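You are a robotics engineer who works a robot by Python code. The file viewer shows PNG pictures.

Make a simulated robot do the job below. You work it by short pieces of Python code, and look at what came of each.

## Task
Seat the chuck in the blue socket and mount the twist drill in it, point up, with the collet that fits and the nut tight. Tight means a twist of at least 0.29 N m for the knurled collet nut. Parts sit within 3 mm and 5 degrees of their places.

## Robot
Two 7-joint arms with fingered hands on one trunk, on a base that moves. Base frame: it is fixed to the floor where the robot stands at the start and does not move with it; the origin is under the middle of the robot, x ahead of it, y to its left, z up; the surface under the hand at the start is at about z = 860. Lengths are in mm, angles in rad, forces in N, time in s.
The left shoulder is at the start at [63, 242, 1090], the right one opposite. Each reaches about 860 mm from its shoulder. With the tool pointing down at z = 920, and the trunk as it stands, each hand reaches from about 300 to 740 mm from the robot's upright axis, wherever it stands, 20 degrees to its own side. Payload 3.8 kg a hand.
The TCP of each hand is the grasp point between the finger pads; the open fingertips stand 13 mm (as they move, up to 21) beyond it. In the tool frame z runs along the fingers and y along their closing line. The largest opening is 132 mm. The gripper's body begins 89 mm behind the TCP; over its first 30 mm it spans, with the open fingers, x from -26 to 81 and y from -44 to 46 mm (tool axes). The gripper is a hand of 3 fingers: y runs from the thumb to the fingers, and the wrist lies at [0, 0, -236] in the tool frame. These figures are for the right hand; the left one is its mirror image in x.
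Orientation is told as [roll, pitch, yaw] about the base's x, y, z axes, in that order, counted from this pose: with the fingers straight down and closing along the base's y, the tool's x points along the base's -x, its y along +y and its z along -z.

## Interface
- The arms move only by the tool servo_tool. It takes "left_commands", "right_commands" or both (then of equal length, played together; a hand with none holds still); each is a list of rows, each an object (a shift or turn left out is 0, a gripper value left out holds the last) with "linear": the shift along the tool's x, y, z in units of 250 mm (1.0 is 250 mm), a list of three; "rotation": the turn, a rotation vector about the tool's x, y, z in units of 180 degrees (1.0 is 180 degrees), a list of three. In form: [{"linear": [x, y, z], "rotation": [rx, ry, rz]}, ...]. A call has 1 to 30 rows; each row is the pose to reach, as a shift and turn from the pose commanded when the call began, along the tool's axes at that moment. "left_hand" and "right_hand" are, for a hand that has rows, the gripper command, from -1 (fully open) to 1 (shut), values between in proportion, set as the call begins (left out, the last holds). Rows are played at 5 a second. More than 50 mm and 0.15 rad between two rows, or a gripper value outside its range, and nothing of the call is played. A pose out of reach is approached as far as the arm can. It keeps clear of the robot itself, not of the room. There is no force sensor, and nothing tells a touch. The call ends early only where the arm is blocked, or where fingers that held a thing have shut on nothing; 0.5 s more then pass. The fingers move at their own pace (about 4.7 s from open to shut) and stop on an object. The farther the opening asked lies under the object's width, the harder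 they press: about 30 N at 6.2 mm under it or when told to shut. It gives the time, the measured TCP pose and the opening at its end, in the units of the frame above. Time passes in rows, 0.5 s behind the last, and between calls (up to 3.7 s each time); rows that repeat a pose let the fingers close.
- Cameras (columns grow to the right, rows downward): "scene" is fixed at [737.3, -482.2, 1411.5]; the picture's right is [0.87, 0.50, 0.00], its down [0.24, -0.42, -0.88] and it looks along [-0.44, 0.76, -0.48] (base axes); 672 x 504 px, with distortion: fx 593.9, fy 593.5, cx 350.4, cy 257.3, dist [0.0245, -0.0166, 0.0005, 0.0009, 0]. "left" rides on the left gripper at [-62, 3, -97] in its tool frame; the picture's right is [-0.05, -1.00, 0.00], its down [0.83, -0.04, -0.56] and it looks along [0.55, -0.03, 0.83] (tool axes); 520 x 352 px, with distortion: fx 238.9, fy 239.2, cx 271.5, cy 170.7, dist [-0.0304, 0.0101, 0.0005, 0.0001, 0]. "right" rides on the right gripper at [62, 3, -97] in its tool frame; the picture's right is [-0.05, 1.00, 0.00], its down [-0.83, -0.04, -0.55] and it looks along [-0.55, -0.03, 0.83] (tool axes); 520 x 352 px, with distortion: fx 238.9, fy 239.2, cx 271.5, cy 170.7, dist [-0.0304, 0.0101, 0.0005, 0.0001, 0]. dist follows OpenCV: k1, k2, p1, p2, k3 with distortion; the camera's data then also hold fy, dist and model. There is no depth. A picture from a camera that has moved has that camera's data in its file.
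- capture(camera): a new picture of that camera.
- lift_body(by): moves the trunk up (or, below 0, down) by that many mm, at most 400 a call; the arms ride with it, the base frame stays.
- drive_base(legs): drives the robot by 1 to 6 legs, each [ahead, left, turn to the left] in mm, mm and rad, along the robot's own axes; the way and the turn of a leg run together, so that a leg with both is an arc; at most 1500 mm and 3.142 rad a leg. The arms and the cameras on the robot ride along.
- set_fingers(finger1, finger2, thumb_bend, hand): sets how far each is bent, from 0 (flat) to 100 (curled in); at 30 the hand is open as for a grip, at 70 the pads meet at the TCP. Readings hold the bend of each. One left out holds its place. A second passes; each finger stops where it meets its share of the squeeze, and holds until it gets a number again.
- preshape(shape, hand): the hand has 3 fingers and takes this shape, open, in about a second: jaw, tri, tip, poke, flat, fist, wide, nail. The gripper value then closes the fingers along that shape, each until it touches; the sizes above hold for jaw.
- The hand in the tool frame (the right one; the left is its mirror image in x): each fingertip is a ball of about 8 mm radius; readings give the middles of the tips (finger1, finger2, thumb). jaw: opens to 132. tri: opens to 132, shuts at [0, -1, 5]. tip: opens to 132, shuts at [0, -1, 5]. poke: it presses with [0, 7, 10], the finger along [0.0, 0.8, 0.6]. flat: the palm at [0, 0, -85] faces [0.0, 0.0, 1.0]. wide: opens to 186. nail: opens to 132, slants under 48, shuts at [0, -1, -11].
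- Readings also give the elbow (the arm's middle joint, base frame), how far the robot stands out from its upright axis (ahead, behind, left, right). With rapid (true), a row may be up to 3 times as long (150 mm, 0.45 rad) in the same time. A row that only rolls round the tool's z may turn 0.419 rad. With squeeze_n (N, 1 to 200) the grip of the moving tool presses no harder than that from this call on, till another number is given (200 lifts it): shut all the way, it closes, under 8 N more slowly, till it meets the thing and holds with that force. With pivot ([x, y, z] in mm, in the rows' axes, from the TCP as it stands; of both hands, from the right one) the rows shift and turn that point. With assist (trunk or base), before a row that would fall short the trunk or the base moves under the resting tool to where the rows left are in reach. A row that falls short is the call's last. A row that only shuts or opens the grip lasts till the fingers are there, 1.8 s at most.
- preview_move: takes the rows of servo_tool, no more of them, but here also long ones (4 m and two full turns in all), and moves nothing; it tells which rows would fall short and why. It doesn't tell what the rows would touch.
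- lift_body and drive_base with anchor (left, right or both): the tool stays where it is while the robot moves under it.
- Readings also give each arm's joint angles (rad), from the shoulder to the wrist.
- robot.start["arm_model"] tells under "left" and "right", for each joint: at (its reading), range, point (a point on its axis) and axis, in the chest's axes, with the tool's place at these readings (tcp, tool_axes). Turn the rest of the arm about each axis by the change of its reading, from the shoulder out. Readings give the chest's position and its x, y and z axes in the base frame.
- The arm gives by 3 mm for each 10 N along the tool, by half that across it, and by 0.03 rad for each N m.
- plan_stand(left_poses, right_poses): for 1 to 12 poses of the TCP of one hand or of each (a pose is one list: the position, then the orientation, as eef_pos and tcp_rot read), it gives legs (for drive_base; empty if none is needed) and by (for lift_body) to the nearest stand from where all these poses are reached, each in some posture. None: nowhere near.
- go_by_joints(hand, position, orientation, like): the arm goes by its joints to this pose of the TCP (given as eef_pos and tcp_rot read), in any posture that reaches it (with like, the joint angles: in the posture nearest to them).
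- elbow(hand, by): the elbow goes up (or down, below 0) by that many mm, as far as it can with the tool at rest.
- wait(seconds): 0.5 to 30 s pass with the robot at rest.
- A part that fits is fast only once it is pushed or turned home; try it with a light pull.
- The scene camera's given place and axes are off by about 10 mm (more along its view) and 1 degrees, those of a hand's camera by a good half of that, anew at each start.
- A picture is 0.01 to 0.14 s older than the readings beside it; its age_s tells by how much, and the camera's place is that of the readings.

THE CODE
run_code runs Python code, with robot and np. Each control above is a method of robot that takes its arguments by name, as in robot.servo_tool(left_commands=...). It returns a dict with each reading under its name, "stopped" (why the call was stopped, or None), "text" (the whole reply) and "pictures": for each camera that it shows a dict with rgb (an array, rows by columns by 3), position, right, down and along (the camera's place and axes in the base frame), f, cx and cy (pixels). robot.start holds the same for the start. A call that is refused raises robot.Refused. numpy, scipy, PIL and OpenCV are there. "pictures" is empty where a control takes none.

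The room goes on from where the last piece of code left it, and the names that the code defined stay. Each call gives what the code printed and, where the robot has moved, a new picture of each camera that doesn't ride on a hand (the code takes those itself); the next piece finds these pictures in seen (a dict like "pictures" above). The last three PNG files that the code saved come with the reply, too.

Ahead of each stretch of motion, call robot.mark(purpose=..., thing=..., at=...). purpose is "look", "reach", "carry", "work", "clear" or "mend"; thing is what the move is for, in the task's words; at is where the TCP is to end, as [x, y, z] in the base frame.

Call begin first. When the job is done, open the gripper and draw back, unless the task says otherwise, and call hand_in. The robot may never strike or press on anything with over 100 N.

Request:
begin()

```text
The code runs in /workdir/runs/start0.
t: 0.0
left_eef_pos: [258.3, 268.6, 1139.3]
left_tcp_rot: [0.0, -0.002, 0.001]
left_finger_gap: 131.9
left_shape: jaw
left_bend: [30.0, 30.0, 30.0]
left_fingertips: [[-11.7, 73.7, 5.0], [11.8, 73.4, 5.1], [0.0, -74.4, 4.4]]
left_joint angles: [0.543, 2.136, 0.737, 2.155, -0.623, 1.833, -0.508]
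left_elbow: [106.3, 505.5, 1274.5]
right_eef_pos: [303.9, -32.5, 1196.4]
right_tcp_rot: [0.002, -0.001, -0.002]
right_finger_gap: 131.9
right_shape: jaw
right_bend: [30.0, 30.0, 30.0]
right_fingertips: [[12.5, 74.0, 4.8], [-12.1, 74.2, 5.4], [-0.1, -75.1, 4.1]]
right_joint angles: [2.429, 0.798, -0.85, 1.787, 2.272, -2.011, 0.258]
right_elbow: [346.9, -291.0, 1287.0]
trunk travel left (down, up): [-400.0, 82.0]
robot x, y, heading: [0.4, -0.0, -0.0]
stands out: [420.0, 280.0, 579.0, 357.0]
chest position: [32.6, -0.4, 1100.3]
chest axes: [[0.9143, 0.0, -0.405], [0.0, 1.0, 0.0], [0.405, 0.0, 0.9143]]
at 0 s; pictures: scene
```

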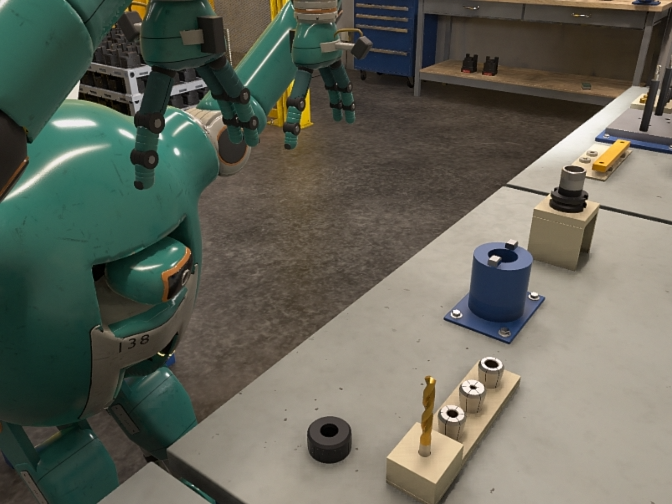

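```python
from PIL import Image
import cv2
print(robot.start.keys())
print(robot.start['arm_model'])
P={}
for c in ['scene','left','right']:
    r=robot.capture(camera=c)
    P[c]=r['pictures'][c]
    print(c,{k:v for k,v in P[c].items() if k!='rgb'})
    im=Image.fromarray(P[c]['rgb']); im.resize((im.width*2,im.height*2),Image.LANCZOS).save(f'{c}0.png')
```

```text
dict_keys(['stopped', 'text', 't', 'left_eef_pos', 'left_tcp_rot', 'left_finger_gap', 'left_shape', 'left_bend', 'left_fingertips', 'left_joint angles', 'left_elbow', 'right_eef_pos', 'right_tcp_rot', 'right_finger_gap', 'right_shape', 'right_bend', 'right_fingertips', 'right_joint angles', 'right_elbow', 'trunk travel left (down, up)', 'robot x, y, heading', 'stands out', 'chest position', 'chest axes', 'pictures', 'arm_model'])
{'left': {'at': [0.54262, 2.13558, 0.73583, 2.15566, -0.62256, 1.83242, -0.50719], 'range': [[-1.15192, 2.96706], [-0.40143, 2.56563], [-2.56563, 2.56563], [0.03491, 2.51327], [-2.86234, 2.86234], [-2.00713, 2.00713], [-3.00197, 3.00197]], 'point': [[20.0, 173.9, 0.0], [30.5, 242.0, 2.8], [17.5, 324.8, 51.1], [-4.1, 504.8, 188.7], [28.4, 438.3, 255.6], [94.2, 267.6, 342.1], [116.5, 267.6, 291.9]], 'axis': [[0.0, -0.9553, -0.2955], [0.8564, -0.1526, 0.4933], [0.1351, -0.8558, -0.4993], [0.9442, 0.2639, -0.1969], [-0.325, 0.8434, -0.4278], [0.7981, 0.4873, 0.3544], [-0.406, 0.0004, 0.9139]], 'slides': [False, False, False, False, False, False, False], 'tcp': [190.1, 267.5, 126.2], 'tool_axes': [[-0.9139, -0.0019, -0.406], [-0.0015, 1.0, -0.0011], [0.406, -0.0004, -0.9139]]}, 'right': {'at': [2.42985, 0.79692, -0.8505, 1.78792, 2.27155, -2.0101, 0.25831], 'range': [[-1.15192, 2.96706], [-0.40143, 2.56563], [-2.56563, 2.56563], [0.03491, 2.51327], [-2.86234, 2.86234], [-2.00713, 2.00713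], [-3.00197, 3.00197]], 'point': [[20.0, -173.9, 0.0], [33.3, -232.3, 34.2], [88.9, -257.4, 109.4], [210.6, -290.9, 298.7], [189.0, -209.8, 352.5], [111.5, -32.8, 412.6], [133.8, -32.7, 362.3]], 'axis': [[0.0, -0.9553, 0.2955], [0.7572, -0.193, -0.624], [0.5742, -0.2588, 0.7768], [-0.7745, -0.4793, 0.4128], [-0.3829, 0.8747, 0.2971], [0.8843, 0.254, 0.3919], [0.4048, 0.0016, -0.9144]], 'slides': [False, False, False, False, False, False, False], 'tcp': [207.2, -32.4, 196.5], 'tool_axes': [[-0.9144, 0.0016, -0.4048], [0.0008, 1.0, 0.0021], [0.4048, 0.0016, -0.9144]]}}
scene {'position': array([ 737.3, -482.2, 1411.5]), 'right': array([0.8679, 0.4968, 0.    ]), 'down': array([ 0.2387, -0.417 , -0.877 ]), 'along': array([-0.4357,  0.7611, -0.4805]), 'f': 593.9, 'cx': 350.4, 'cy': 257.3, 'fy': 593.5, 'dist': array([ 0.0245, -0.0166,  0.0005,  0.0009,  0.    ]), 'model': 'radial', 'age_s': 0.074}
left {'position': array([ 320.9,  270.9, 1236.3]), 'right': array([ 5.390e-02, -9.986e-01,  8.000e-04]), 'down': array([-0.8321, -0.0444,  0.5529]), 'along': array([-0.5521, -0.0305, -0.8333]), 'f': 238.9, 'cx': 271.5, 'cy': 170.7, 'fy': 239.2, 'dist': array([-0.0304,  0.0101,  0.0005,  0.0001,  0.    ]), 'model': 'radial', 'age_s': 0.04}
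right {'position': array([ 240. ,  -29.2, 1294.4]), 'right': array([0.0521, 0.9987, 0.0033]), 'down': array([ 0.8306, -0.0452,  0.5549]), 'along': array([ 0.5543, -0.0262, -0.8319]), 'f': 238.9, 'cx': 271.5, 'cy': 170.7, 'fy': 239.2, 'dist': array([-0.0304,  0.0101,  0.0005,  0.0001,  0.    ]), 'model': 'radial', 'age_s': 0.038}
at 0 s; pictures: scene0.png, left0.png, right0.png
```

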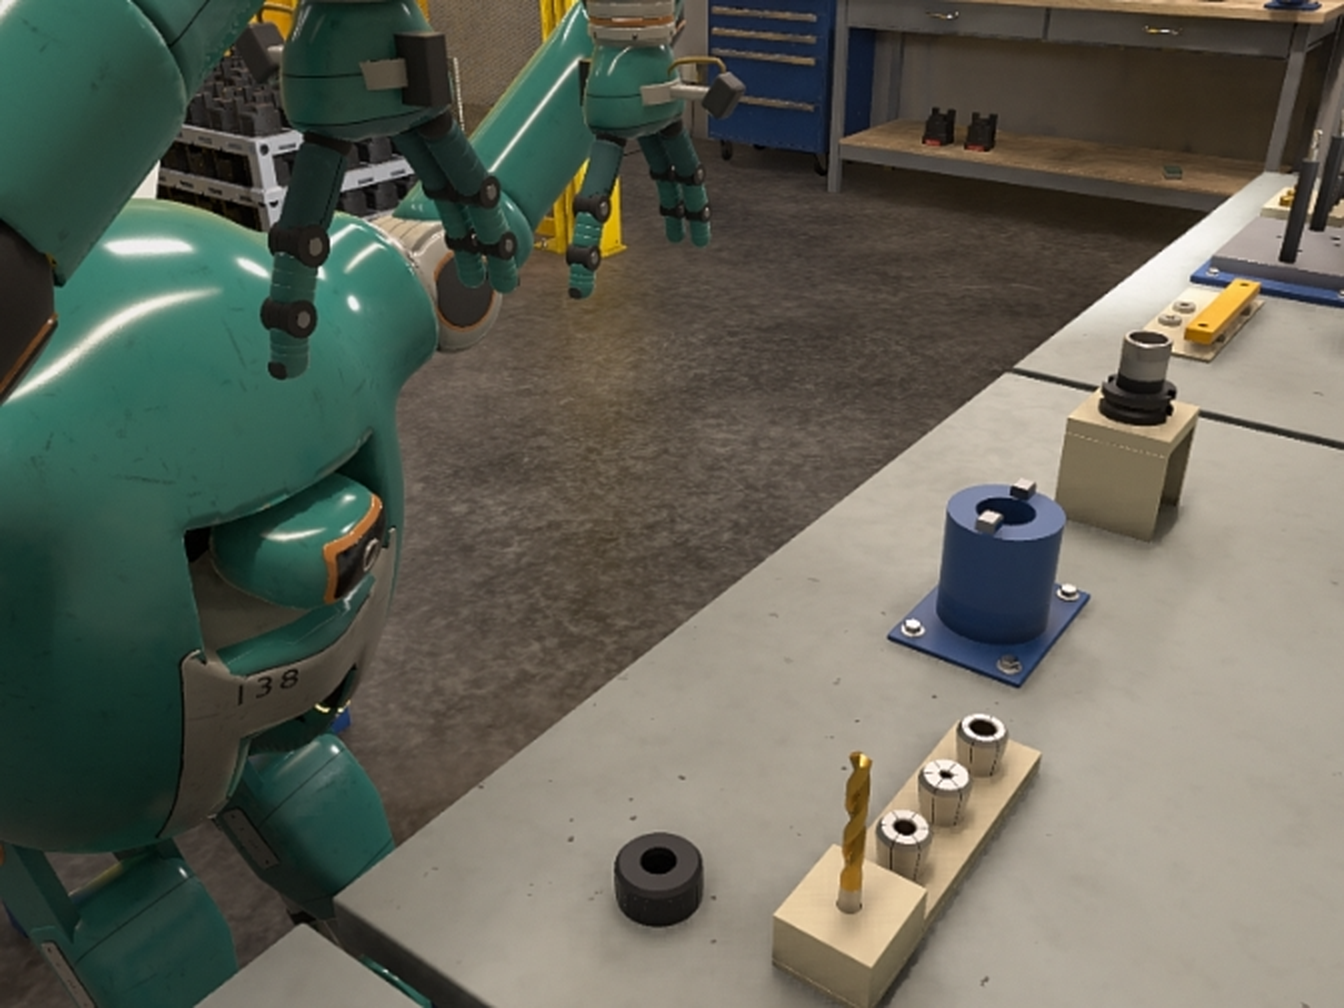

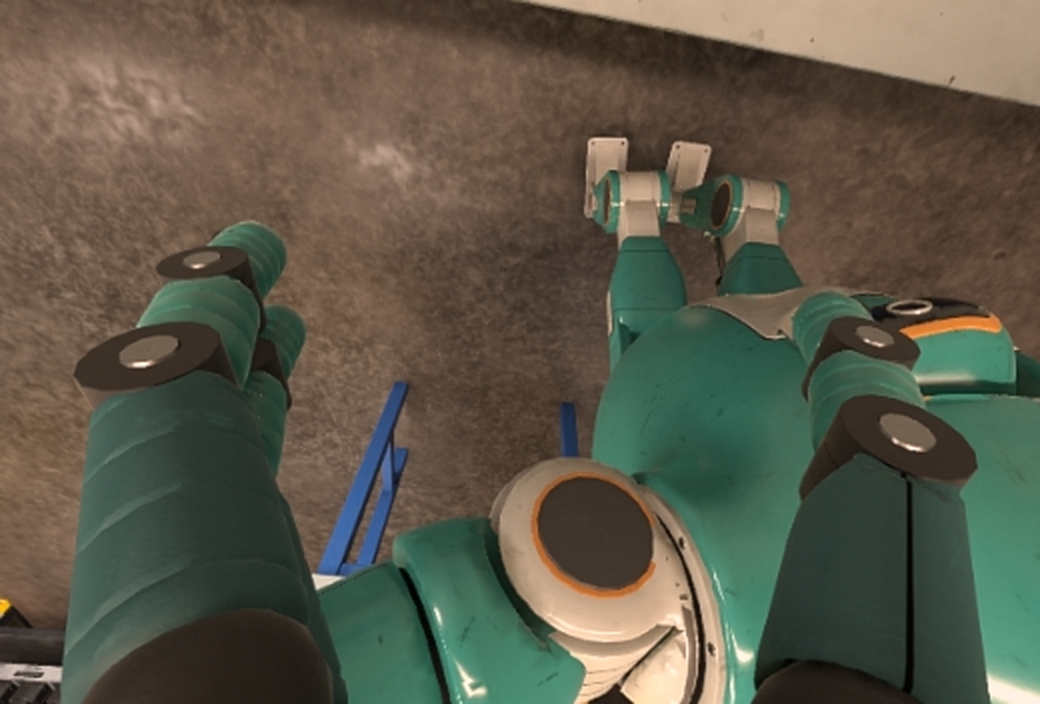

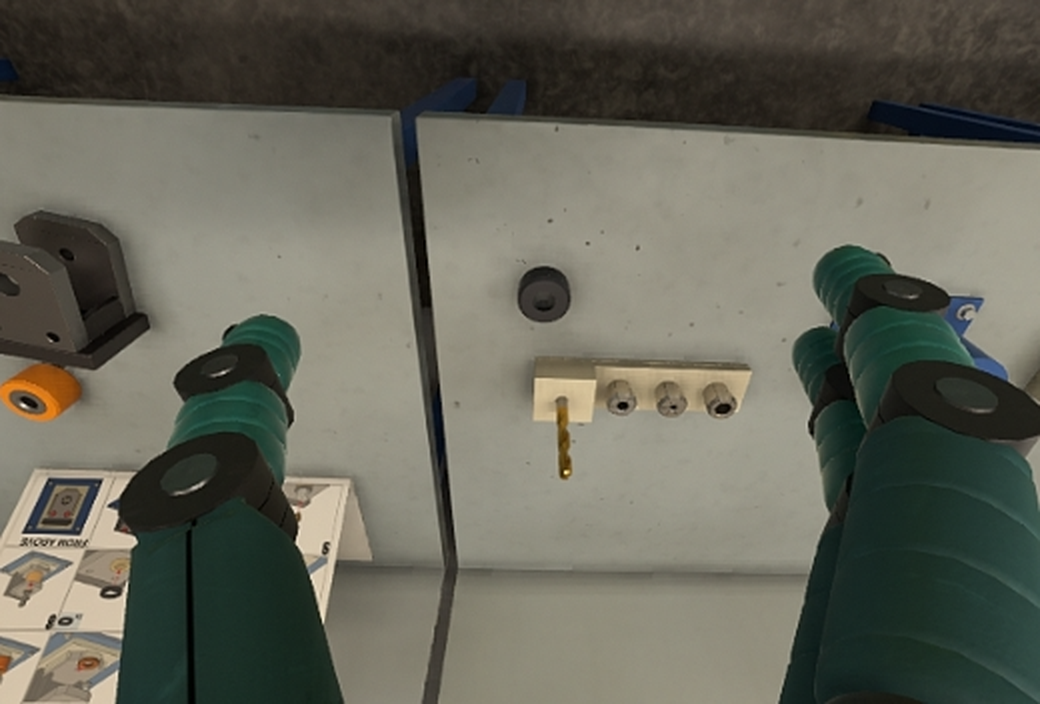

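```python
from scipy.spatial.transform import Rotation as Rot
from scipy.optimize import least_squares
np.set_printoptions(precision=3,suppress=True,linewidth=160)
def Kof(p): return np.array([[p['f'],0,p['cx']],[0,p.get('fy',p['f']),p['cy']],[0,0,1.]])
def Rof(p):
    M=np.array([p['right'],p['down'],p['along']]).T
    u,s,vt=np.linalg.svd(M); return u@vt
def ray(p,u,v):
    q=cv2.undistortPoints(np.array([[[u,v]]],float),Kof(p),np.array(p['dist'],float))[0,0]
    d=Rof(p)@np.array([q[0],q[1],1]); return d/np.linalg.norm(d)
def onz(p,u,v,z):
    d=ray(p,u,v); o=np.array(p['position']); return o+d*(z-o[2])/d[2]
def proj(p,X):
    X=np.atleast_2d(np.array(X,float)); Xc=(X-np.array(p['position']))@Rof(p)
    uv,_=cv2.projectPoints(Xc,np.zeros(3),np.zeros(3),Kof(p),np.array(p['dist'],float)); return uv[:,0]
def tri(obs):
    A=np.zeros((3,3));b=np.zeros(3)
    for p,u,v in obs:
        d=ray(p,u,v);M=np.eye(3)-np.outer(d,d);A+=M;b+=M@np.array(p['position'])
    X=np.linalg.solve(A,b)
    return X,[np.round(np.linalg.norm(np.cross(X-p['position'],ray(p,u,v))),1) for p,u,v in obs]
def crop(p,x0,y0,x1,y1,s,name=None,grid=10,pts=None,gamma=1.0):
    rgb=p['rgb'] if isinstance(p,dict) else p
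    M=np.array([[s,0,-s*x0],[0,s,-s*y0]],float)
    im=cv2.warpAffine(rgb.astype(np.float32),M,(int((x1-x0)*s),int((y1-y0)*s)),flags=cv2.INTER_CUBIC)
    im=(255*(np.clip(im,0,255)/255)**gamma).astype(np.uint8).copy()
    if grid:
        for x in range(int(np.ceil(x0/grid))*grid,int(x1),grid):
            X=int((x-x0)*s);cv2.line(im,(X,0),(X,8),(255,255,0),1);cv2.putText(im,str(x),(X+2,20),0,0.38,(255,255,0),1)
        for y in range(int(np.ceil(y0/grid))*grid,int(y1),grid):
            Y=int((y-y0)*s);cv2.line(im,(0,Y),(8,Y),(255,255,0),1);cv2.putText(im,str(y),(10,Y+4),0,0.38,(255,255,0),1)
    if pts is not None:
        for u,v in pts:
            cv2.circle(im,(int(round((u-x0)*s)),int(round((v-y0)*s))),1,(255,0,0),-1)
    if name: Image.fromarray(im).save(name)
    return im
def avg(c,n=6):
    rs=[robot.capture(camera=c) for i in range(n)]
    p=dict(rs[-1]['pictures'][c]); p['rgb']=np.mean([r['pictures'][c]['rgb'].astype(np.float32) for r in rs],0); return p
S0=avg('scene'); R0=avg('right')
print(np.abs(S0['rgb']-P['scene']['rgb']).mean())
crop(S0,520,155,620,275,8,'a.png',gamma=0.7)
crop(S0,435,230,555,350,8,'b.png',gamma=0.8)
crop(S0,380,345,530,504,7,'c.png')
```

```text
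0.6583008
at 0 s; pictures: a.png, b.png, c.png
```

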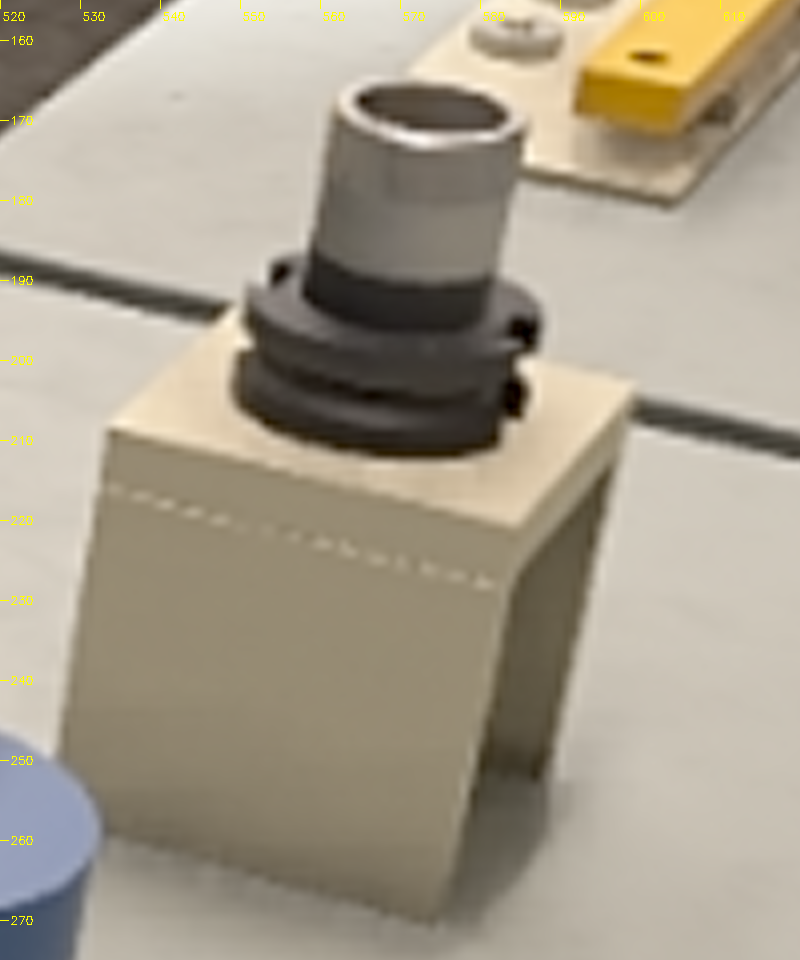

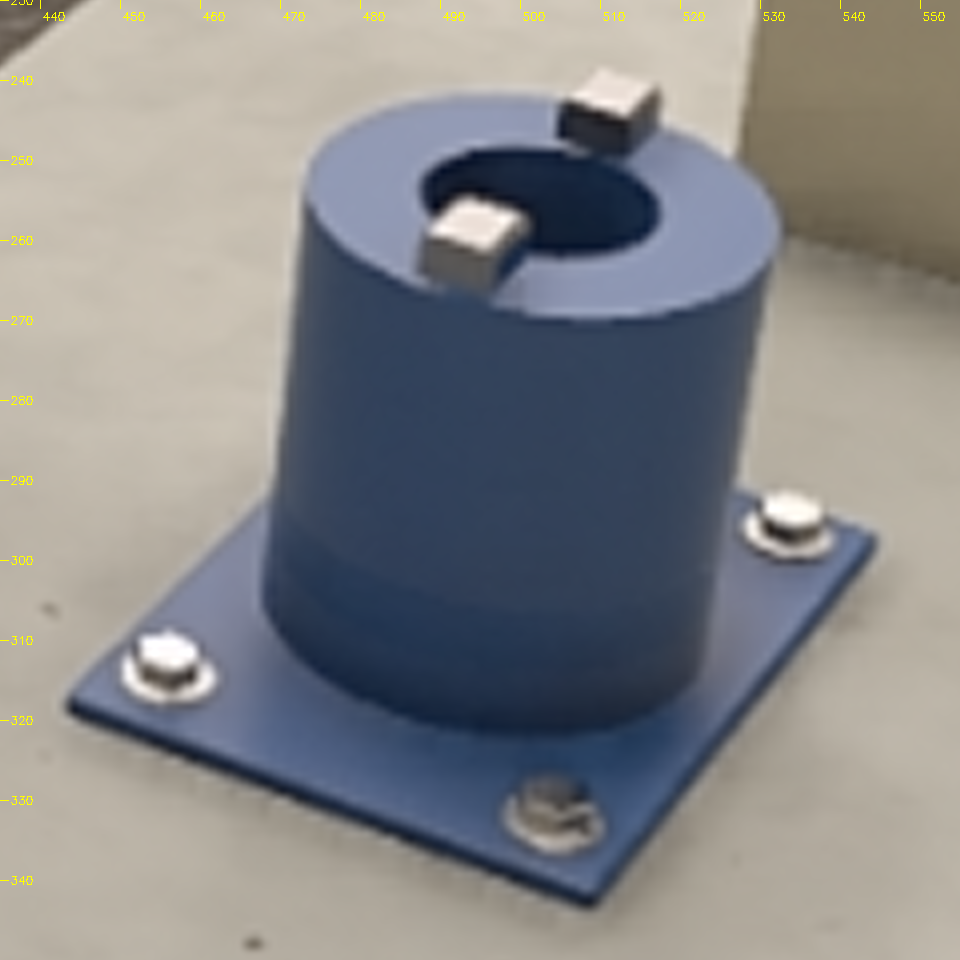

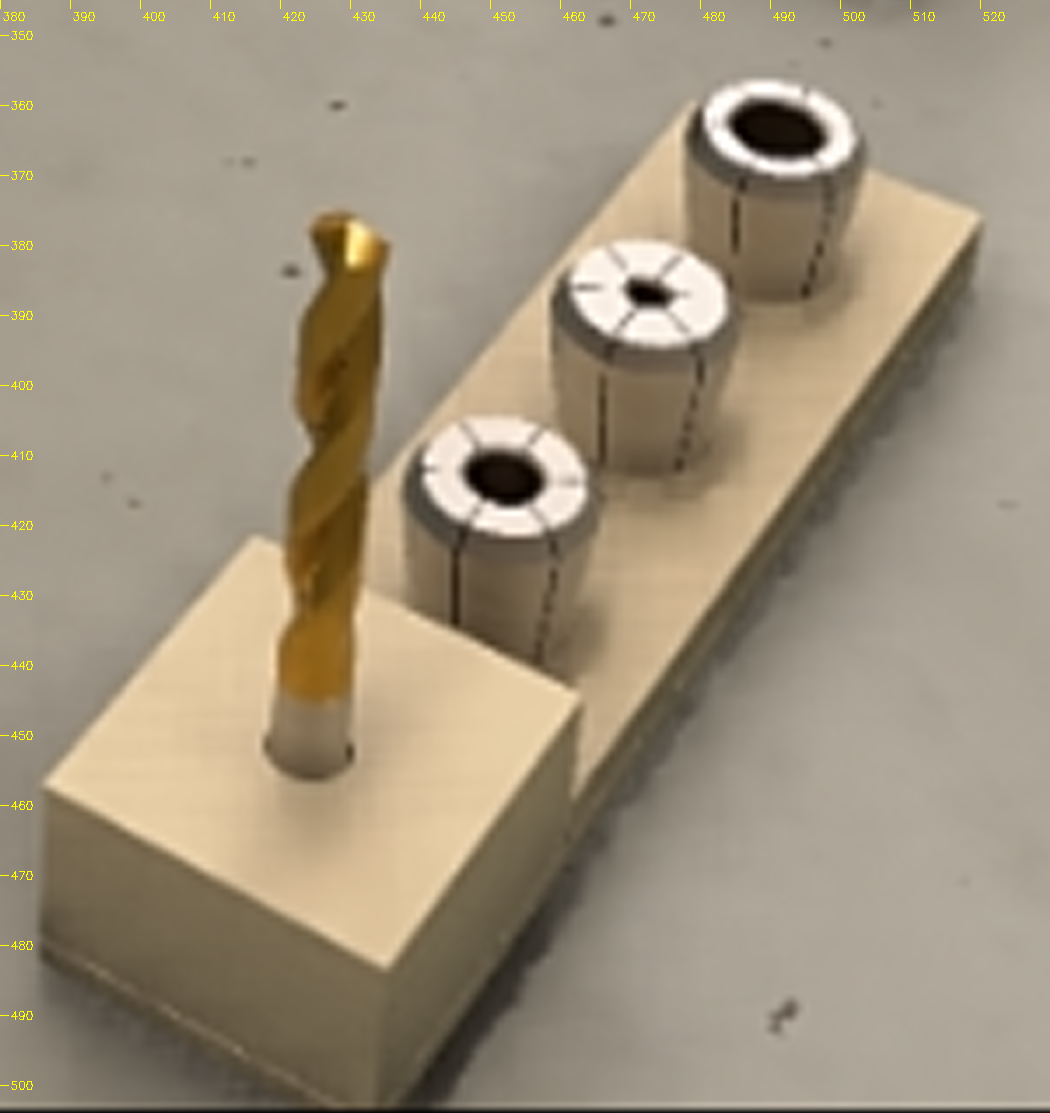

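```python
crop(R0,250,125,390,250,7,'a.png')
crop(S0,295,405,365,475,12,'b.png',gamma=0.6)
crop(R0,440,110,520,230,8,'c.png',gamma=0.7)
```

```text
at 0 s; pictures: a.png, b.png, c.png
```

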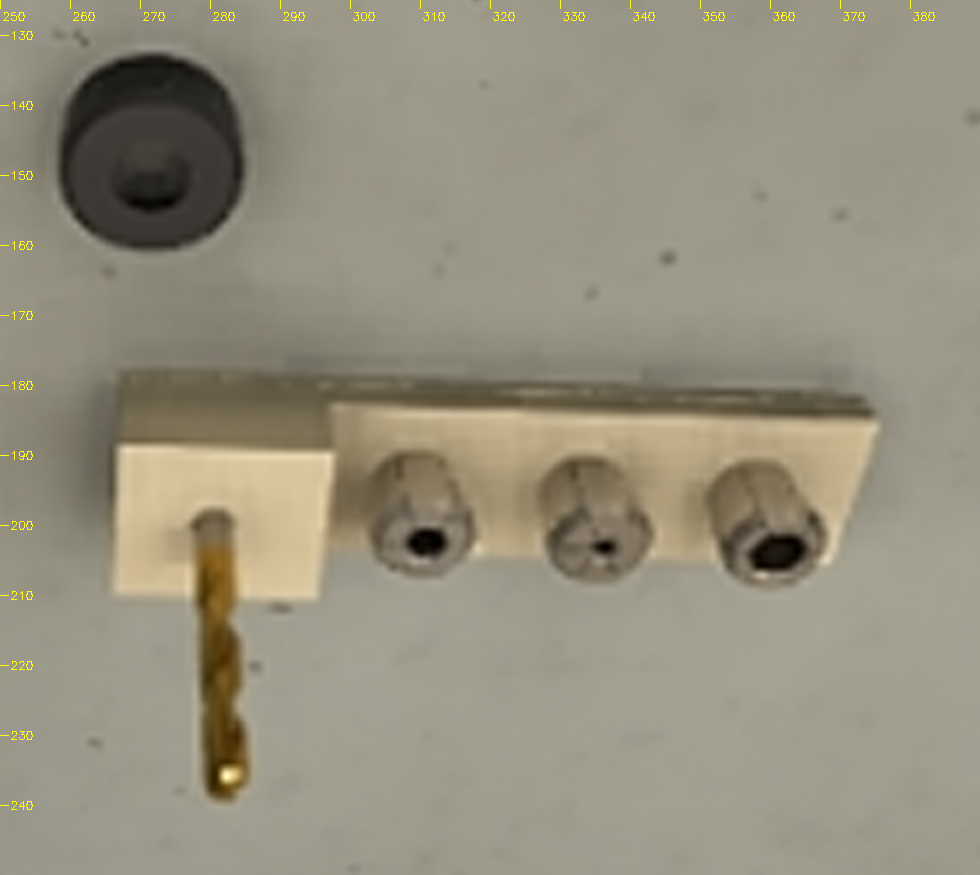

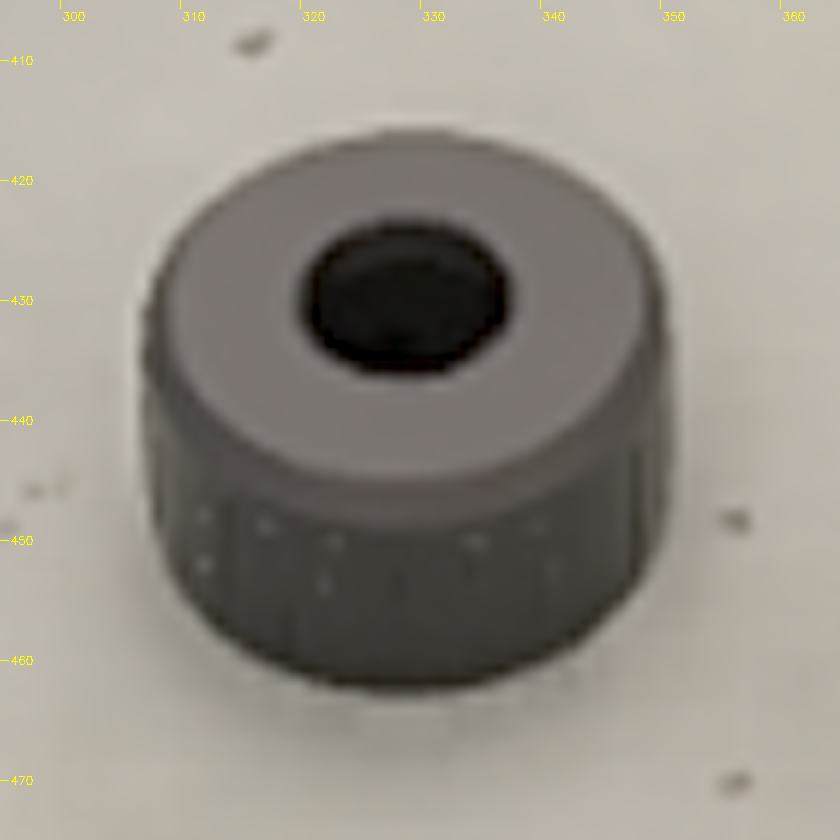

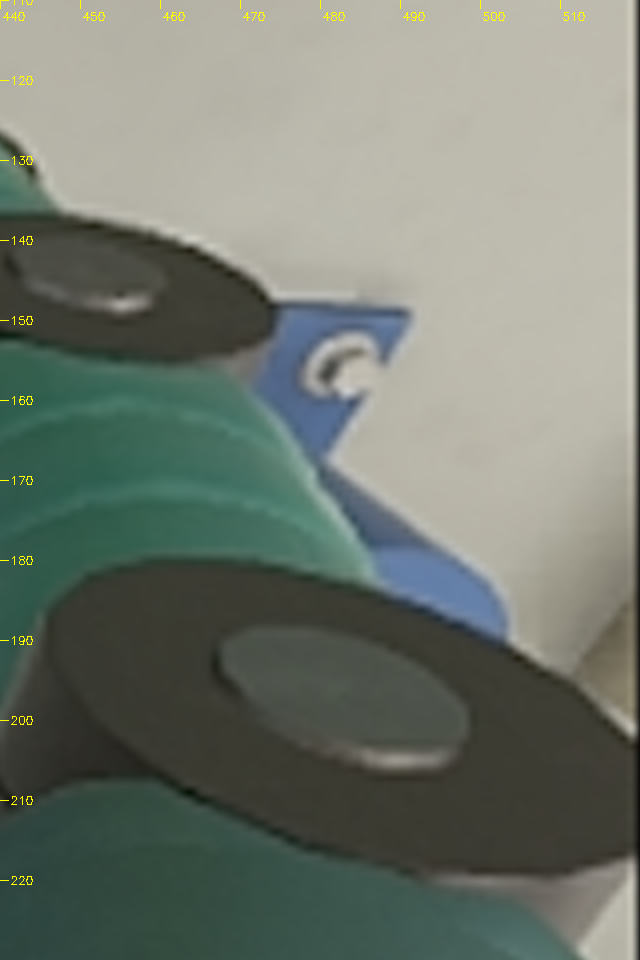

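```python
def cs(x,y): return (380+x/7,345+y/7)
def cr(x,y): return (250+x/7,125+y/7)
pairs={'nut':((295+406/12,405+298/12),cr(152,176)),
'c1':(cs(504,477),cr(425,542)),'c2':(cs(648,292),cr(603,546)),'c3':(cs(778,128),cr(776,551)),
'tip':(cs(349,228),cr(224,785)),'hole':(cs(309,747),cr(213,524)),
'b1':(cs(43,786),cr(117,445)),'b2':(cs(256,535),cr(334,452)),'b3':(cs(583,701),cr(318,598)),'b4':(cs(387,968),cr(113,592)),
'p1':(cs(984,215),cr(830,563)),'p2':(cs(697,98),cr(879,418)),
's1':(cs(290,270),cr(668,257)),'s2':(cs(337,105),cr(841,214)),'s3':(cs(607,20),cr(973,118)),
}
for k,(a,b) in pairs.items():
    print(k,*tri([(S0,*a),(R0,*b)]))
def cb(x,y): return (435+x/8,230+y/8)
def ca(x,y): return (520+x/8,155+y/8)
for n,q in [('pl1',cb(66,712)),('pl2',cb(592,908)),('pl3',cb(878,548)),('st1',ca(435,922)),('st2',ca(548,780))]:
    print(n,onz(S0,*q,860))
for z in [930,940,950,960]:
    print(z,'sock',onz(S0,*cb(541,200),z),'stand',onz(S0,*ca(515,528),z),onz(S0,*ca(107,430),z),onz(S0,*ca(637,383),z))
for z in [1000,1010,1020,1030]: print(onz(S0,*ca(431,111),z))
```

```text
nut [457.98  -40.971 893.585] [np.float64(2.7), np.float64(2.7)]
c1 [579.087  36.848 911.995] [np.float64(0.7), np.float64(0.7)]
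c2 [584.234  91.565 912.544] [np.float64(0.3), np.float64(0.3)]
c3 [589.773 145.33  913.211] [np.float64(1.3), np.float64(1.3)]
tip [ 571.319  -27.261 1009.177] [np.float64(0.4), np.float64(0.4)]
hole [572.785 -27.568 905.817] [np.float64(1.7), np.float64(1.7)]
b1 [540.293 -55.222 905.993] [np.float64(2.4), np.float64(2.4)]
b2 [546.668   9.169 906.841] [np.float64(1.2), np.float64(1.2)]
b3 [606.448   4.631 904.31 ] [np.float64(1.6), np.float64(1.6)]
b4 [599.817 -59.959 904.558] [np.float64(2.0), np.float64(2.0)]
p1 [623.591 177.776 883.062] [np.float64(1.2), np.float64(1.2)]
p2 [563.928 182.845 883.762] [np.float64(1.8), np.float64(1.8)]
s1 [508.634 112.905 869.654] [np.float64(0.3), np.float64(0.3)]
s2 [496.55  162.766 870.355] [np.float64(0.5), np.float64(0.5)]
s3 [510.88  241.309 825.83 ] [np.float64(24.9), np.float64(24.9)]
pl1 [471.535 285.292 860.   ]
pl2 [582.904 274.032 860.   ]
pl3 [598.524 429.22  860.   ]
st1 [621.827 554.179 860.   ]
st2 [630.96  639.495 860.   ]
930 sock [520.641 415.848 930.   ] stand [613.421 624.442 930.   ] [515.203 633.788 930.   ] [622.91  728.475 930.   ]
940 sock [525.14  397.197 940.   ] stand [615.994 601.459 940.   ] [519.816 610.61  940.   ] [625.286 703.331 940.   ]
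950 sock [529.64  378.546 950.   ] stand [618.567 578.476 950.   ] [524.429 587.433 950.   ] [627.662 678.187 950.   ]
960 sock [534.14  359.895 960.   ] stand [621.14  555.493 960.   ] [529.041 564.256 960.   ] [630.037 653.043 960.   ]
[ 565.77   703.263 1000.   ]
[ 569.939  674.455 1010.   ]
[ 574.107  645.647 1020.   ]
[ 578.275  616.838 1030.   ]
at 0 s; pictures: none, as the robot has not moved
```

```python
AM=robot.start['arm_model']
Rz0=np.diag([-1.,1,-1])
def Rtool(rpy): return Rot.from_euler('xyz',rpy).as_matrix()@Rz0
def rpy_of(R): return Rot.from_matrix(R@Rz0.T).as_euler('xyz')
def fk(h,q,cp,cR):
    m=AM[h]; R=np.eye(3); t=np.zeros(3); el=None
    for i in range(7):
        a=np.array(m['axis'][i]);a=a/np.linalg.norm(a);p=np.array(m['point'][i])
        if i==3: el=R@p+t
        Ri=Rot.from_rotvec(a*(q[i]-m['at'][i])).as_matrix()
        t=R@(p-Ri@p)+t; R=R@Ri
    return cp+cR@(R@np.array(m['tcp'])+t), cR@R@np.array(m['tool_axes']).T, cp+cR@el
st=robot.start
cp=np.array(st['chest position']);cR=np.array(st['chest axes']).T
for h in ['left','right']:
    p,R,e=fk(h,st[h+'_joint angles'],cp,cR);print(p,rpy_of(R),e)
def ik(h,p,R,q0,cp,cR):
    rg=np.array(AM[h]['range'])
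    def f(q):
        a,b,_=fk(h,q,cp,cR)
        return np.r_[(a-p),300*Rot.from_matrix(b@R.T).as_rotvec(),1.0*(q-q0)]
    s=least_squares(f,np.clip(q0,rg[:,0]+.011,rg[:,1]-.011),bounds=(rg[:,0]+.01,rg[:,1]-.01))
    return s.x,np.linalg.norm(s.fun[:6])
print('edge',onz(S0,168,452,865),onz(S0,507,186,865),onz(R0,209,57,865),onz(R0,519,74,865))
for bx,by in [(0,280),(60,280),(60,320),(100,300)]:
    print(bx,by)
    for h,p,y in [('left',[577,590,1020],0),('left',[577,590,1130],0),('left',[535,345,1130],0),('left',[535,345,1020],0),('right',[579,37,900],0),('right',[458,-41,880],0),('right',[572,-27,950],0),('right',[535,345,1140],0),('right',[535,345,1040],0)]:
        q,e=ik(h,np.array(p),Rtool([0,0,y]),np.array(st[h+'_joint angles']),cp+[bx,by,0],cR)
        print('  ',h,p,q,round(e,1))
print(robot.plan_stand(left_poses=[[577,590,1020,0,0,0],[577,590,1130,0,0,0],[535,345,1130,0,0,0]],right_poses=[[579,37,900,0,0,0],[458,-41,880,0,0,0],[572,-27,950,0,0,0],[535,345,1140,0,0,0]])['text'])
```

```text
[ 257.607  267.112 1139.131] [ 0.    -0.003  0.001] [ 105.192  504.32  1274.624]
[ 301.942  -33.232 1196.228] [ 0.002  0.001 -0.003] [ 346.158 -291.691 1287.919]
edge [ 293.126 -145.269  865.   ] [393.595 889.03  865.   ] [ 295.527 -133.958  865.   ] [347.693 397.216 865.   ]
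0 280
   left [577, 590, 1020] [-0.931  2.556  1.569  1.174 -1.25   1.655 -1.113] 12.4
   left [577, 590, 1130] [-0.734  2.556  1.57   1.067 -1.217  1.831 -1.151] 34.1
   left [535, 345, 1130] [-0.617  2.556  1.571  1.62  -1.034  1.504 -0.59 ] 118.0
   left [535, 345, 1020] [-0.81   2.556  1.571  1.745 -1.168  1.351 -0.54 ] 106.7
   right [579, 37, 900] [ 1.811  1.124 -1.236  1.463  1.641 -1.586 -0.821] 0.0
   right [458, -41, 880] [ 1.665  1.564 -1.245  1.983  1.688 -1.436 -0.755] 0.0
   right [572, -27, 950] [ 1.838  1.261 -1.187  1.444  1.689 -1.677 -0.955] 0.0
   right [535, 345, 1140] [ 2.458  0.339 -1.224  0.681  1.819 -1.95  -0.614] 0.0
   right [535, 345, 1040] [ 2.262  0.431 -1.237  1.029  1.772 -1.786 -0.443] 0.0
60 280
   left [577, 590, 1020] [-0.35   2.556  0.726  1.453 -0.822  1.375 -1.153] 0.0
   left [577, 590, 1130] [-0.415  2.556  1.091  1.179 -0.934  1.761 -1.152] 0.0
   left [535, 345, 1130] [-0.557  2.556  1.571  1.705 -0.971  1.547 -0.494] 91.1
   left [535, 345, 1020] [-0.762  2.556  1.571  1.851 -1.126  1.384 -0.432] 80.8
   right [579, 37, 900] [ 1.754  1.258 -1.191  1.757  1.657 -1.575 -0.666] 0.0
   right [458, -41, 880] [ 1.689  1.713 -1.305  2.214  1.698 -1.369 -0.672] 0.0
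   right [572, -27, 950] [ 1.781  1.417 -1.141  1.735  1.737 -1.654 -0.82 ] 0.0
   right [535, 345, 1140] [ 2.408  0.471 -1.125  1.095  1.877 -1.948 -0.309] 0.0
   right [535, 345, 1040] [ 2.231  0.513 -1.176  1.344  1.804 -1.788 -0.204] 0.0
60 320
   left [577, 590, 1020] [-0.49   2.556  0.985  1.467 -0.93   1.438 -1.004] 0.0
   left [577, 590, 1130] [-0.674  2.556  1.566  1.232 -1.136  1.875 -0.967] 5.0
   left [535, 345, 1130] [-0.547  2.556  1.571  1.756 -0.961  1.469 -0.448] 117.3
   left [535, 345, 1020] [-0.75   2.556  1.571  1.896 -1.123  1.315 -0.388] 108.5
   right [579, 37, 900] [ 1.729  1.344 -1.193  1.746  1.671 -1.557 -0.764] 0.0
   right [458, -41, 880] [ 1.709  1.805 -1.375  2.167  1.72  -1.334 -0.818] 0.0
   right [572, -27, 950] [ 1.766  1.489 -1.16   1.697  1.748 -1.637 -0.931] 0.0
   right [535, 345, 1140] [ 2.36   0.587 -1.092  1.233  1.885 -1.967 -0.288] 0.0
   right [535, 345, 1040] [ 2.186  0.626 -1.147  1.466  1.807 -1.805 -0.199] 0.0
100 300
   left [577, 590, 1020] [-0.219  2.501  0.678  1.663 -0.839  1.34  -1.028] 0.0
   left [577, 590, 1130] [-0.119  2.556  0.753  1.414 -0.755  1.633 -1.103] 0.0
   left [535, 345, 1130] [-0.506  2.556  1.571  1.793 -0.917  1.526 -0.402] 88.9
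   left [535, 345, 1020] [-0.718  2.556  1.571  1.951 -1.092  1.36  -0.332] 80.5
   right [579, 37, 900] [ 1.714  1.389 -1.175  1.927  1.68  -1.545 -0.627] 0.0
   right [458, -41, 880] [ 0.623  1.307  0.069  2.286  1.518 -1.946 -0.673] 0.0
   right [572, -27, 950] [ 1.762  1.561 -1.152  1.889  1.782 -1.61  -0.809] 0.0
   right [535, 345, 1140] [ 2.369  0.568 -1.06   1.346  1.931 -1.954 -0.139] 0.0
   right [535, 345, 1040] [ 2.199  0.596 -1.127  1.569  1.836 -1.794 -0.058] 0.0
legs: [[150.0, 300.0, 0.0]]
by: 0.0
at 0 s; pictures: scene
```

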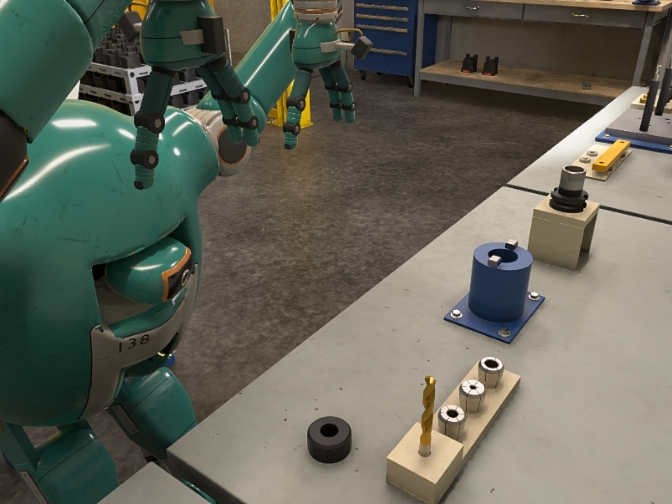

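```python
L0=P['left']
print('belly',tri([(S0,186,278),(L0,455,154)]))
print('feet',onz(L0,304,70,20),onz(L0,345,72,20))
print('bench feet',onz(R0,230,40,20),onz(R0,440,52,20))
T=[([577,590,1020],0.1),([577,590,1130],0.1),([535,345,1130],1.47),([535,345,1020],1.47),([579,37,900],-1.66),([579,37,1000],-1.66),([458,-41,880],2),([572,-27,950],0),([572,-27,1060],0),([535,345,1140],0),([535,345,1040],0)]
for bx,by in [(90,480),(110,480),(110,520)]:
    print(bx,by)
    q=np.array(st['right_joint angles'])
    for p,y in T:
        q,e=ik('right',np.array(p),Rtool([0,0,y]),np.r_[q[:6],-y],cp+[bx,by,0],cR)
        print('  ',p,q,round(e,1))
r=robot.plan_stand(right_poses=[p+[0,0,y] for p,y in T]);print(r['legs'],r['by'])
```

```text
belly (array([182.574,  29.434, 980.128]), [np.float64(5.6), np.float64(5.6)])
feet [101.897 101.903  20.   ] [104.411 -97.079  20.   ]
bench feet [ 337.062 -226.668   20.   ] [437.15  790.126  20.   ]
90 480
   [577, 590, 1020] [ 2.263  0.369 -1.244  1.152  1.792 -1.733 -0.365] 0.0
   [577, 590, 1130] [ 2.452  0.308 -1.17   0.851  1.844 -1.923 -0.503] 0.0
   [535, 345, 1130] [ 2.205  1.061 -1.001  1.691  1.998 -1.997 -1.768] 0.0
   [535, 345, 1020] [ 1.979  1.096 -1.028  1.91   1.856 -1.817 -1.722] 0.0
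   [579, 37, 900] [ 1.584  1.666 -1.185  1.665  1.749 -1.476  0.482] 0.0
   [579, 37, 1000] [ 1.734  1.664 -1.068  1.583  1.79  -1.746  0.468] 0.0
   [458, -41, 880] [ 2.     2.048 -1.812  2.109  1.583 -1.3   -2.992] 62.8
   [572, -27, 950] [ 2.066  1.751 -1.684  1.51   1.855 -1.505 -1.404] 0.0
   [572, -27, 1060] [ 2.222  1.708 -1.547  1.355  1.836 -1.816 -1.433] 0.0
   [535, 345, 1140] [ 2.421  1.122 -1.301  1.671  2.112 -1.859 -0.392] 0.0
   [535, 345, 1040] [ 2.226  1.16  -1.309  1.885  1.981 -1.682 -0.322] 0.0
110 480
   [577, 590, 1020] [ 2.258  0.391 -1.229  1.249  1.801 -1.73  -0.289] 0.0
   [577, 590, 1130] [ 2.441  0.345 -1.15   0.976  1.868 -1.918 -0.409] 0.0
   [535, 345, 1130] [ 2.196  1.08  -0.968  1.764  2.035 -1.997 -1.702] 0.0
   [535, 345, 1020] [ 1.97   1.114 -1.002  1.985  1.881 -1.816 -1.662] 0.0
   [579, 37, 900] [ 1.575  1.728 -1.197  1.748  1.765 -1.448  0.502] 0.0
   [579, 37, 1000] [ 1.721  1.73  -1.071  1.666  1.821 -1.724  0.489] 0.0
   [458, -41, 880] [ 1.947  2.097 -1.77   2.162  1.578 -1.296 -2.992] 62.7
   [572, -27, 950] [ 2.041  1.815 -1.649  1.593  1.845 -1.509 -1.382] 0.0
   [572, -27, 1060] [ 2.199  1.771 -1.505  1.442  1.839 -1.828 -1.404] 0.0
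   [535, 345, 1140] [ 2.418  1.148 -1.268  1.745  2.138 -1.859 -0.332] 0.0
   [535, 345, 1040] [ 2.224  1.184 -1.284  1.959  2.    -1.679 -0.266] 0.0
110 520
   [577, 590, 1020] [ 2.212  0.511 -1.203  1.396  1.8   -1.744 -0.266] 0.0
   [577, 590, 1130] [ 2.391  0.473 -1.122  1.149  1.879 -1.93  -0.365] 0.0
   [535, 345, 1130] [ 2.184  1.198 -0.983  1.797  2.052 -1.997 -1.789] 0.0
   [535, 345, 1020] [ 1.948  1.242 -1.006  2.018  1.901 -1.801 -1.756] 0.0
   [579, 37, 900] [ 1.563  1.76  -1.223  1.654  1.787 -1.436  0.372] 0.0
   [579, 37, 1000] [ 1.71   1.761 -1.095  1.571  1.814 -1.719  0.359] 0.0
   [458, -41, 880] [ 1.564  2.111 -1.475  2.131  1.568 -1.192 -2.992] 85.3
   [572, -27, 950] [ 1.726  1.816 -1.329  1.467  1.833 -1.548 -1.505] 0.0
   [572, -27, 1060] [ 1.919  1.761 -1.194  1.307  1.767 -1.884 -1.531] 0.0
   [535, 345, 1140] [ 2.231  1.202 -1.02   1.772  2.071 -1.997 -0.334] 0.0
   [535, 345, 1040] [ 2.013  1.248 -1.03   1.987  1.943 -1.818 -0.297] 0.0
[[225.0, 525.0, 0.0]] 0.0
at 0 s; pictures: scene
```

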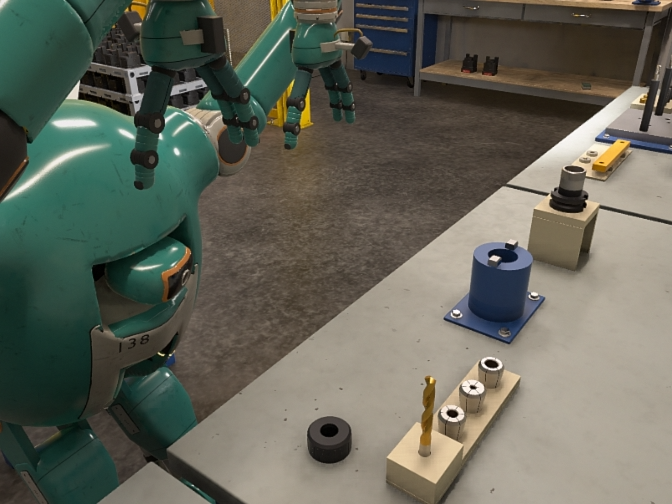

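```python
from scipy.spatial.transform import Slerp
CMD={'right':[np.array(st['right_eef_pos']),Rtool(st['right_tcp_rot'])],'left':[np.array(st['left_eef_pos']),Rtool(st['left_tcp_rot'])]}
def rows_of(poses,h='right',base=None):
    p0,Rr=base or CMD[h]
    return [{'linear':list(map(float,Rr.T@(np.array(p)-p0)/250)),'rotation':list(map(float,Rot.from_matrix(Rr.T@R).as_rotvec()/np.pi))} for p,R in poses]
def RY(y): return Rtool([0,0,y])
for b in [(110,490,0),(130,520,0)]:
    T=[([577,590,1110],0.1),([577,590,1020],0.1),([577,590,1125],0.1),([535,345,1125],1.47),([535,345,1020],1.47),([535,345,1080],1.47),([560,200,1080],0),([579,37,1030],-1.66),([579,37,900],-1.66),([579,37,1030],-1.66),([535,345,1100],0),([458,-41,1000],0),([458,-41,880],0),([572,-27,950],0),([572,-27,1060],0),([535,345,1140],0),([535,345,1040],0)]
    r=robot.preview_move(right_commands=rows_of([(np.array(p)-b,RY(y)) for p,y in T]))
    print(b,r['text'])
```

```text
(110, 490, 0) every row is in reach
right fingertips at the last pose, as now bent (base frame): [[412.0, -71.0, 1035.0], [436.0, -71.0, 1034.0], [424.0, -220.0, 1036.0]]
(130, 520, 0) every row is in reach
right fingertips at the last pose, as now bent (base frame): [[392.0, -101.0, 1035.0], [416.0, -101.0, 1035.0], [404.0, -250.0, 1036.0]]
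at 0 s; pictures: scene
```

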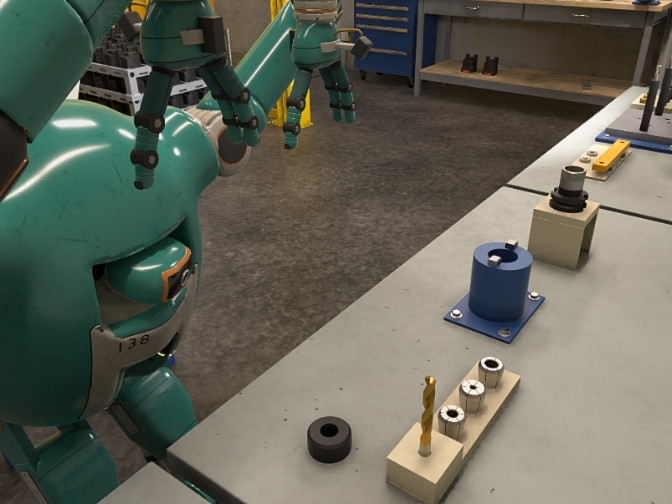

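```python
robot.mark(purpose='reach',thing='chuck',at=[414,458,1196])
r=robot.drive_base(legs=[[110,490,0]])
print(r['text'])
def shot(c='right',n=6):
    rs=[robot.capture(camera=c) for i in range(n)]
    p=dict(rs[-1]['pictures'][c]); p['rgb']=np.mean([r['pictures'][c]['rgb'].astype(np.float32) for r in rs],0)
    r=rs[-1]; p['tcp']=np.array(r['right_eef_pos']);p['R']=Rtool(r['right_tcp_rot']);p['tips']=np.array(r['right_fingertips']);p['gap']=r['right_finger_gap'];p['q']=np.array(r['right_joint angles'])
    return p
try:
    R1=shot(); S1=shot('scene')
except Exception as e:
    print('err',e, robot.capture(camera='right').keys()); R1=avg('right'); S1=avg('scene')
crop(R1,0,0,520,352,2.5,'a.png',grid=20)
```

```text
t: 5.2
left_eef_pos: [369.8, 764.8, 1138.2]
left_tcp_rot: [0.0, -0.002, -0.001]
left_finger_gap: 131.9
left_shape: jaw
left_bend: [30.0, 30.0, 30.0]
left_fingertips: [[-11.7, 73.7, 5.0], [11.8, 73.4, 5.1], [0.0, -74.4, 4.4]]
left_joint angles: [0.543, 2.136, 0.737, 2.155, -0.623, 1.833, -0.508]
left_elbow: [220.0, 999.8, 1276.1]
right_eef_pos: [412.5, 464.5, 1196.8]
right_tcp_rot: [0.002, -0.001, -0.004]
right_finger_gap: 131.9
right_shape: jaw
right_bend: [30.0, 30.0, 30.0]
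right_fingertips: [[12.5, 74.0, 4.8], [-12.1, 74.2, 5.4], [-0.1, -75.1, 4.1]]
right_joint angles: [2.429, 0.798, -0.85, 1.787, 2.272, -2.011, 0.258]
right_elbow: [459.1, 207.1, 1286.8]
trunk travel left (down, up): [-400.0, 82.0]
robot x, y, heading: [111.3, 500.0, -0.003]
stands out: [420.0, 280.0, 579.0, 357.0]
chest position: [143.5, 497.7, 1099.7]
chest axes: [[0.9143, -0.0016, -0.405], [0.0016, 1.0, -0.0003], [0.405, -0.0004, 0.9143]]
err 'right_eef_pos' dict_keys(['stopped', 'text', 'taken', 'pictures'])
at 5 s; pictures: scene, a.png
```

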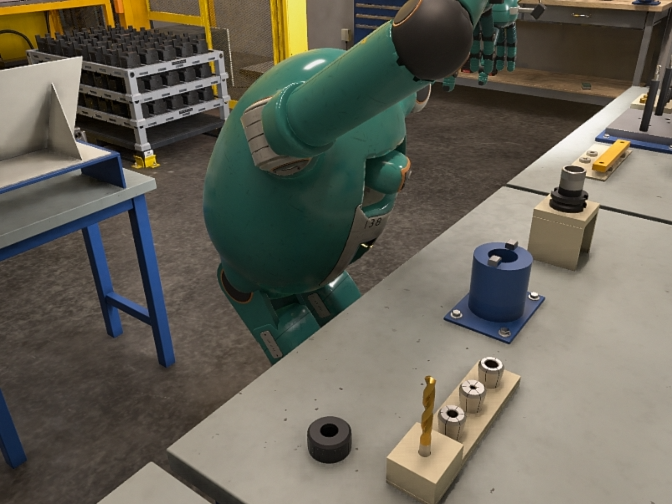

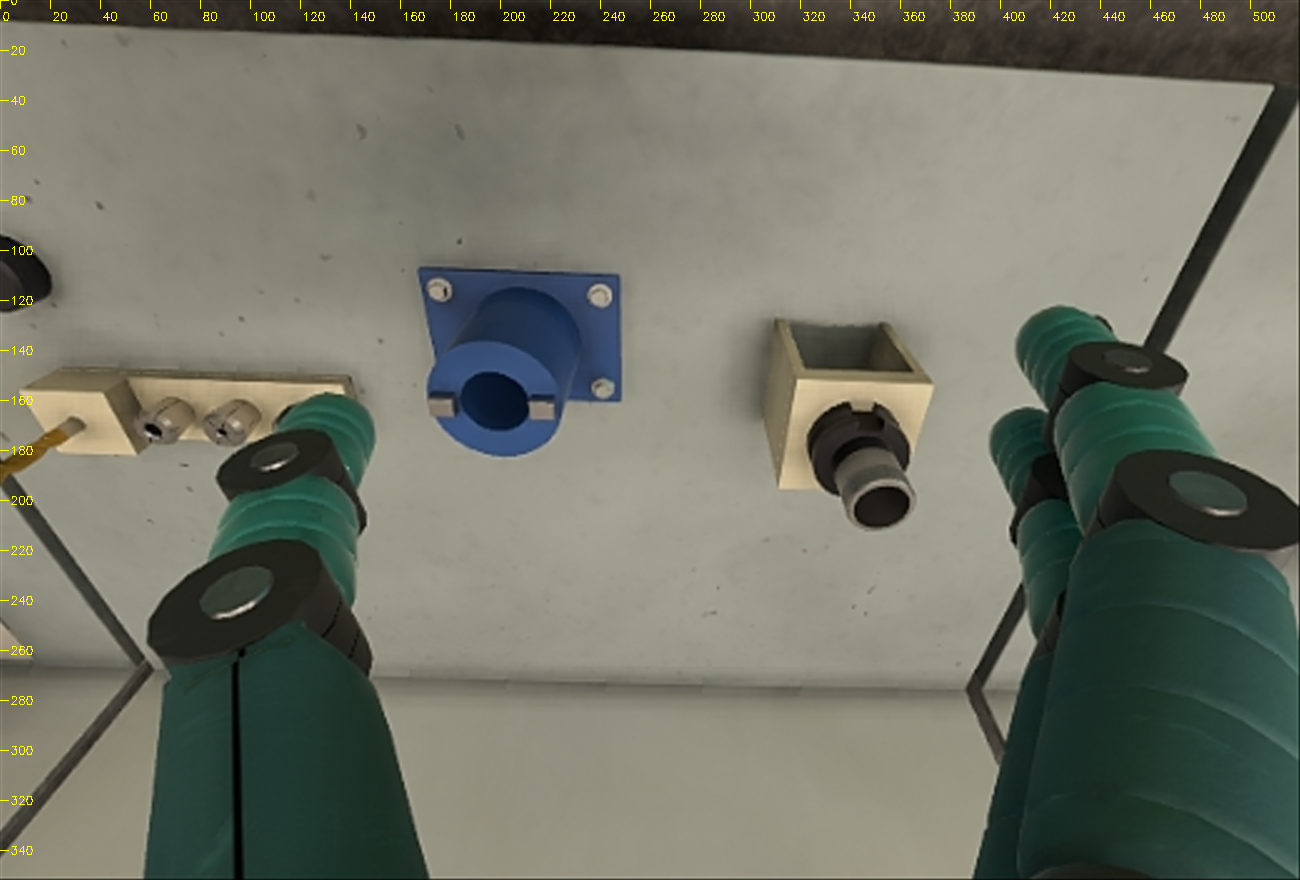

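```python
LAST=r
def attach(p,r):
    p['tcp']=np.array(r['right_eef_pos']);p['R']=Rtool(r['right_tcp_rot']);p['tips']=np.array(r['right_fingertips']);p['gap']=r['right_finger_gap'];p['q']=np.array(r['right_joint angles']);return p
def shot(c='right',n=6): return attach(avg(c,n),LAST)
attach(R0,st);attach(R1,r)
for p in (R0,R1):
    print(p['R'].T@(p['position']-p['tcp']), (p['R'].T@Rof(p)).T)
crop(R1,160,90,260,190,10,'a.png',gamma=0.7)
crop(R1,295,120,385,220,10,'b.png',gamma=0.6)
crop(R1,0,40,160,195,7,'c.png')
```

```text
[ 63.808   3.368 -98.057] [[-0.05   0.999 -0.001]
 [-0.831 -0.042 -0.554]
 [-0.554 -0.027  0.832]]
[ 62.02    4.548 -98.353] [[-0.051  0.999  0.001]
 [-0.831 -0.042 -0.555]
 [-0.554 -0.029  0.832]]
at 5 s; pictures: a.png, b.png, c.png
```

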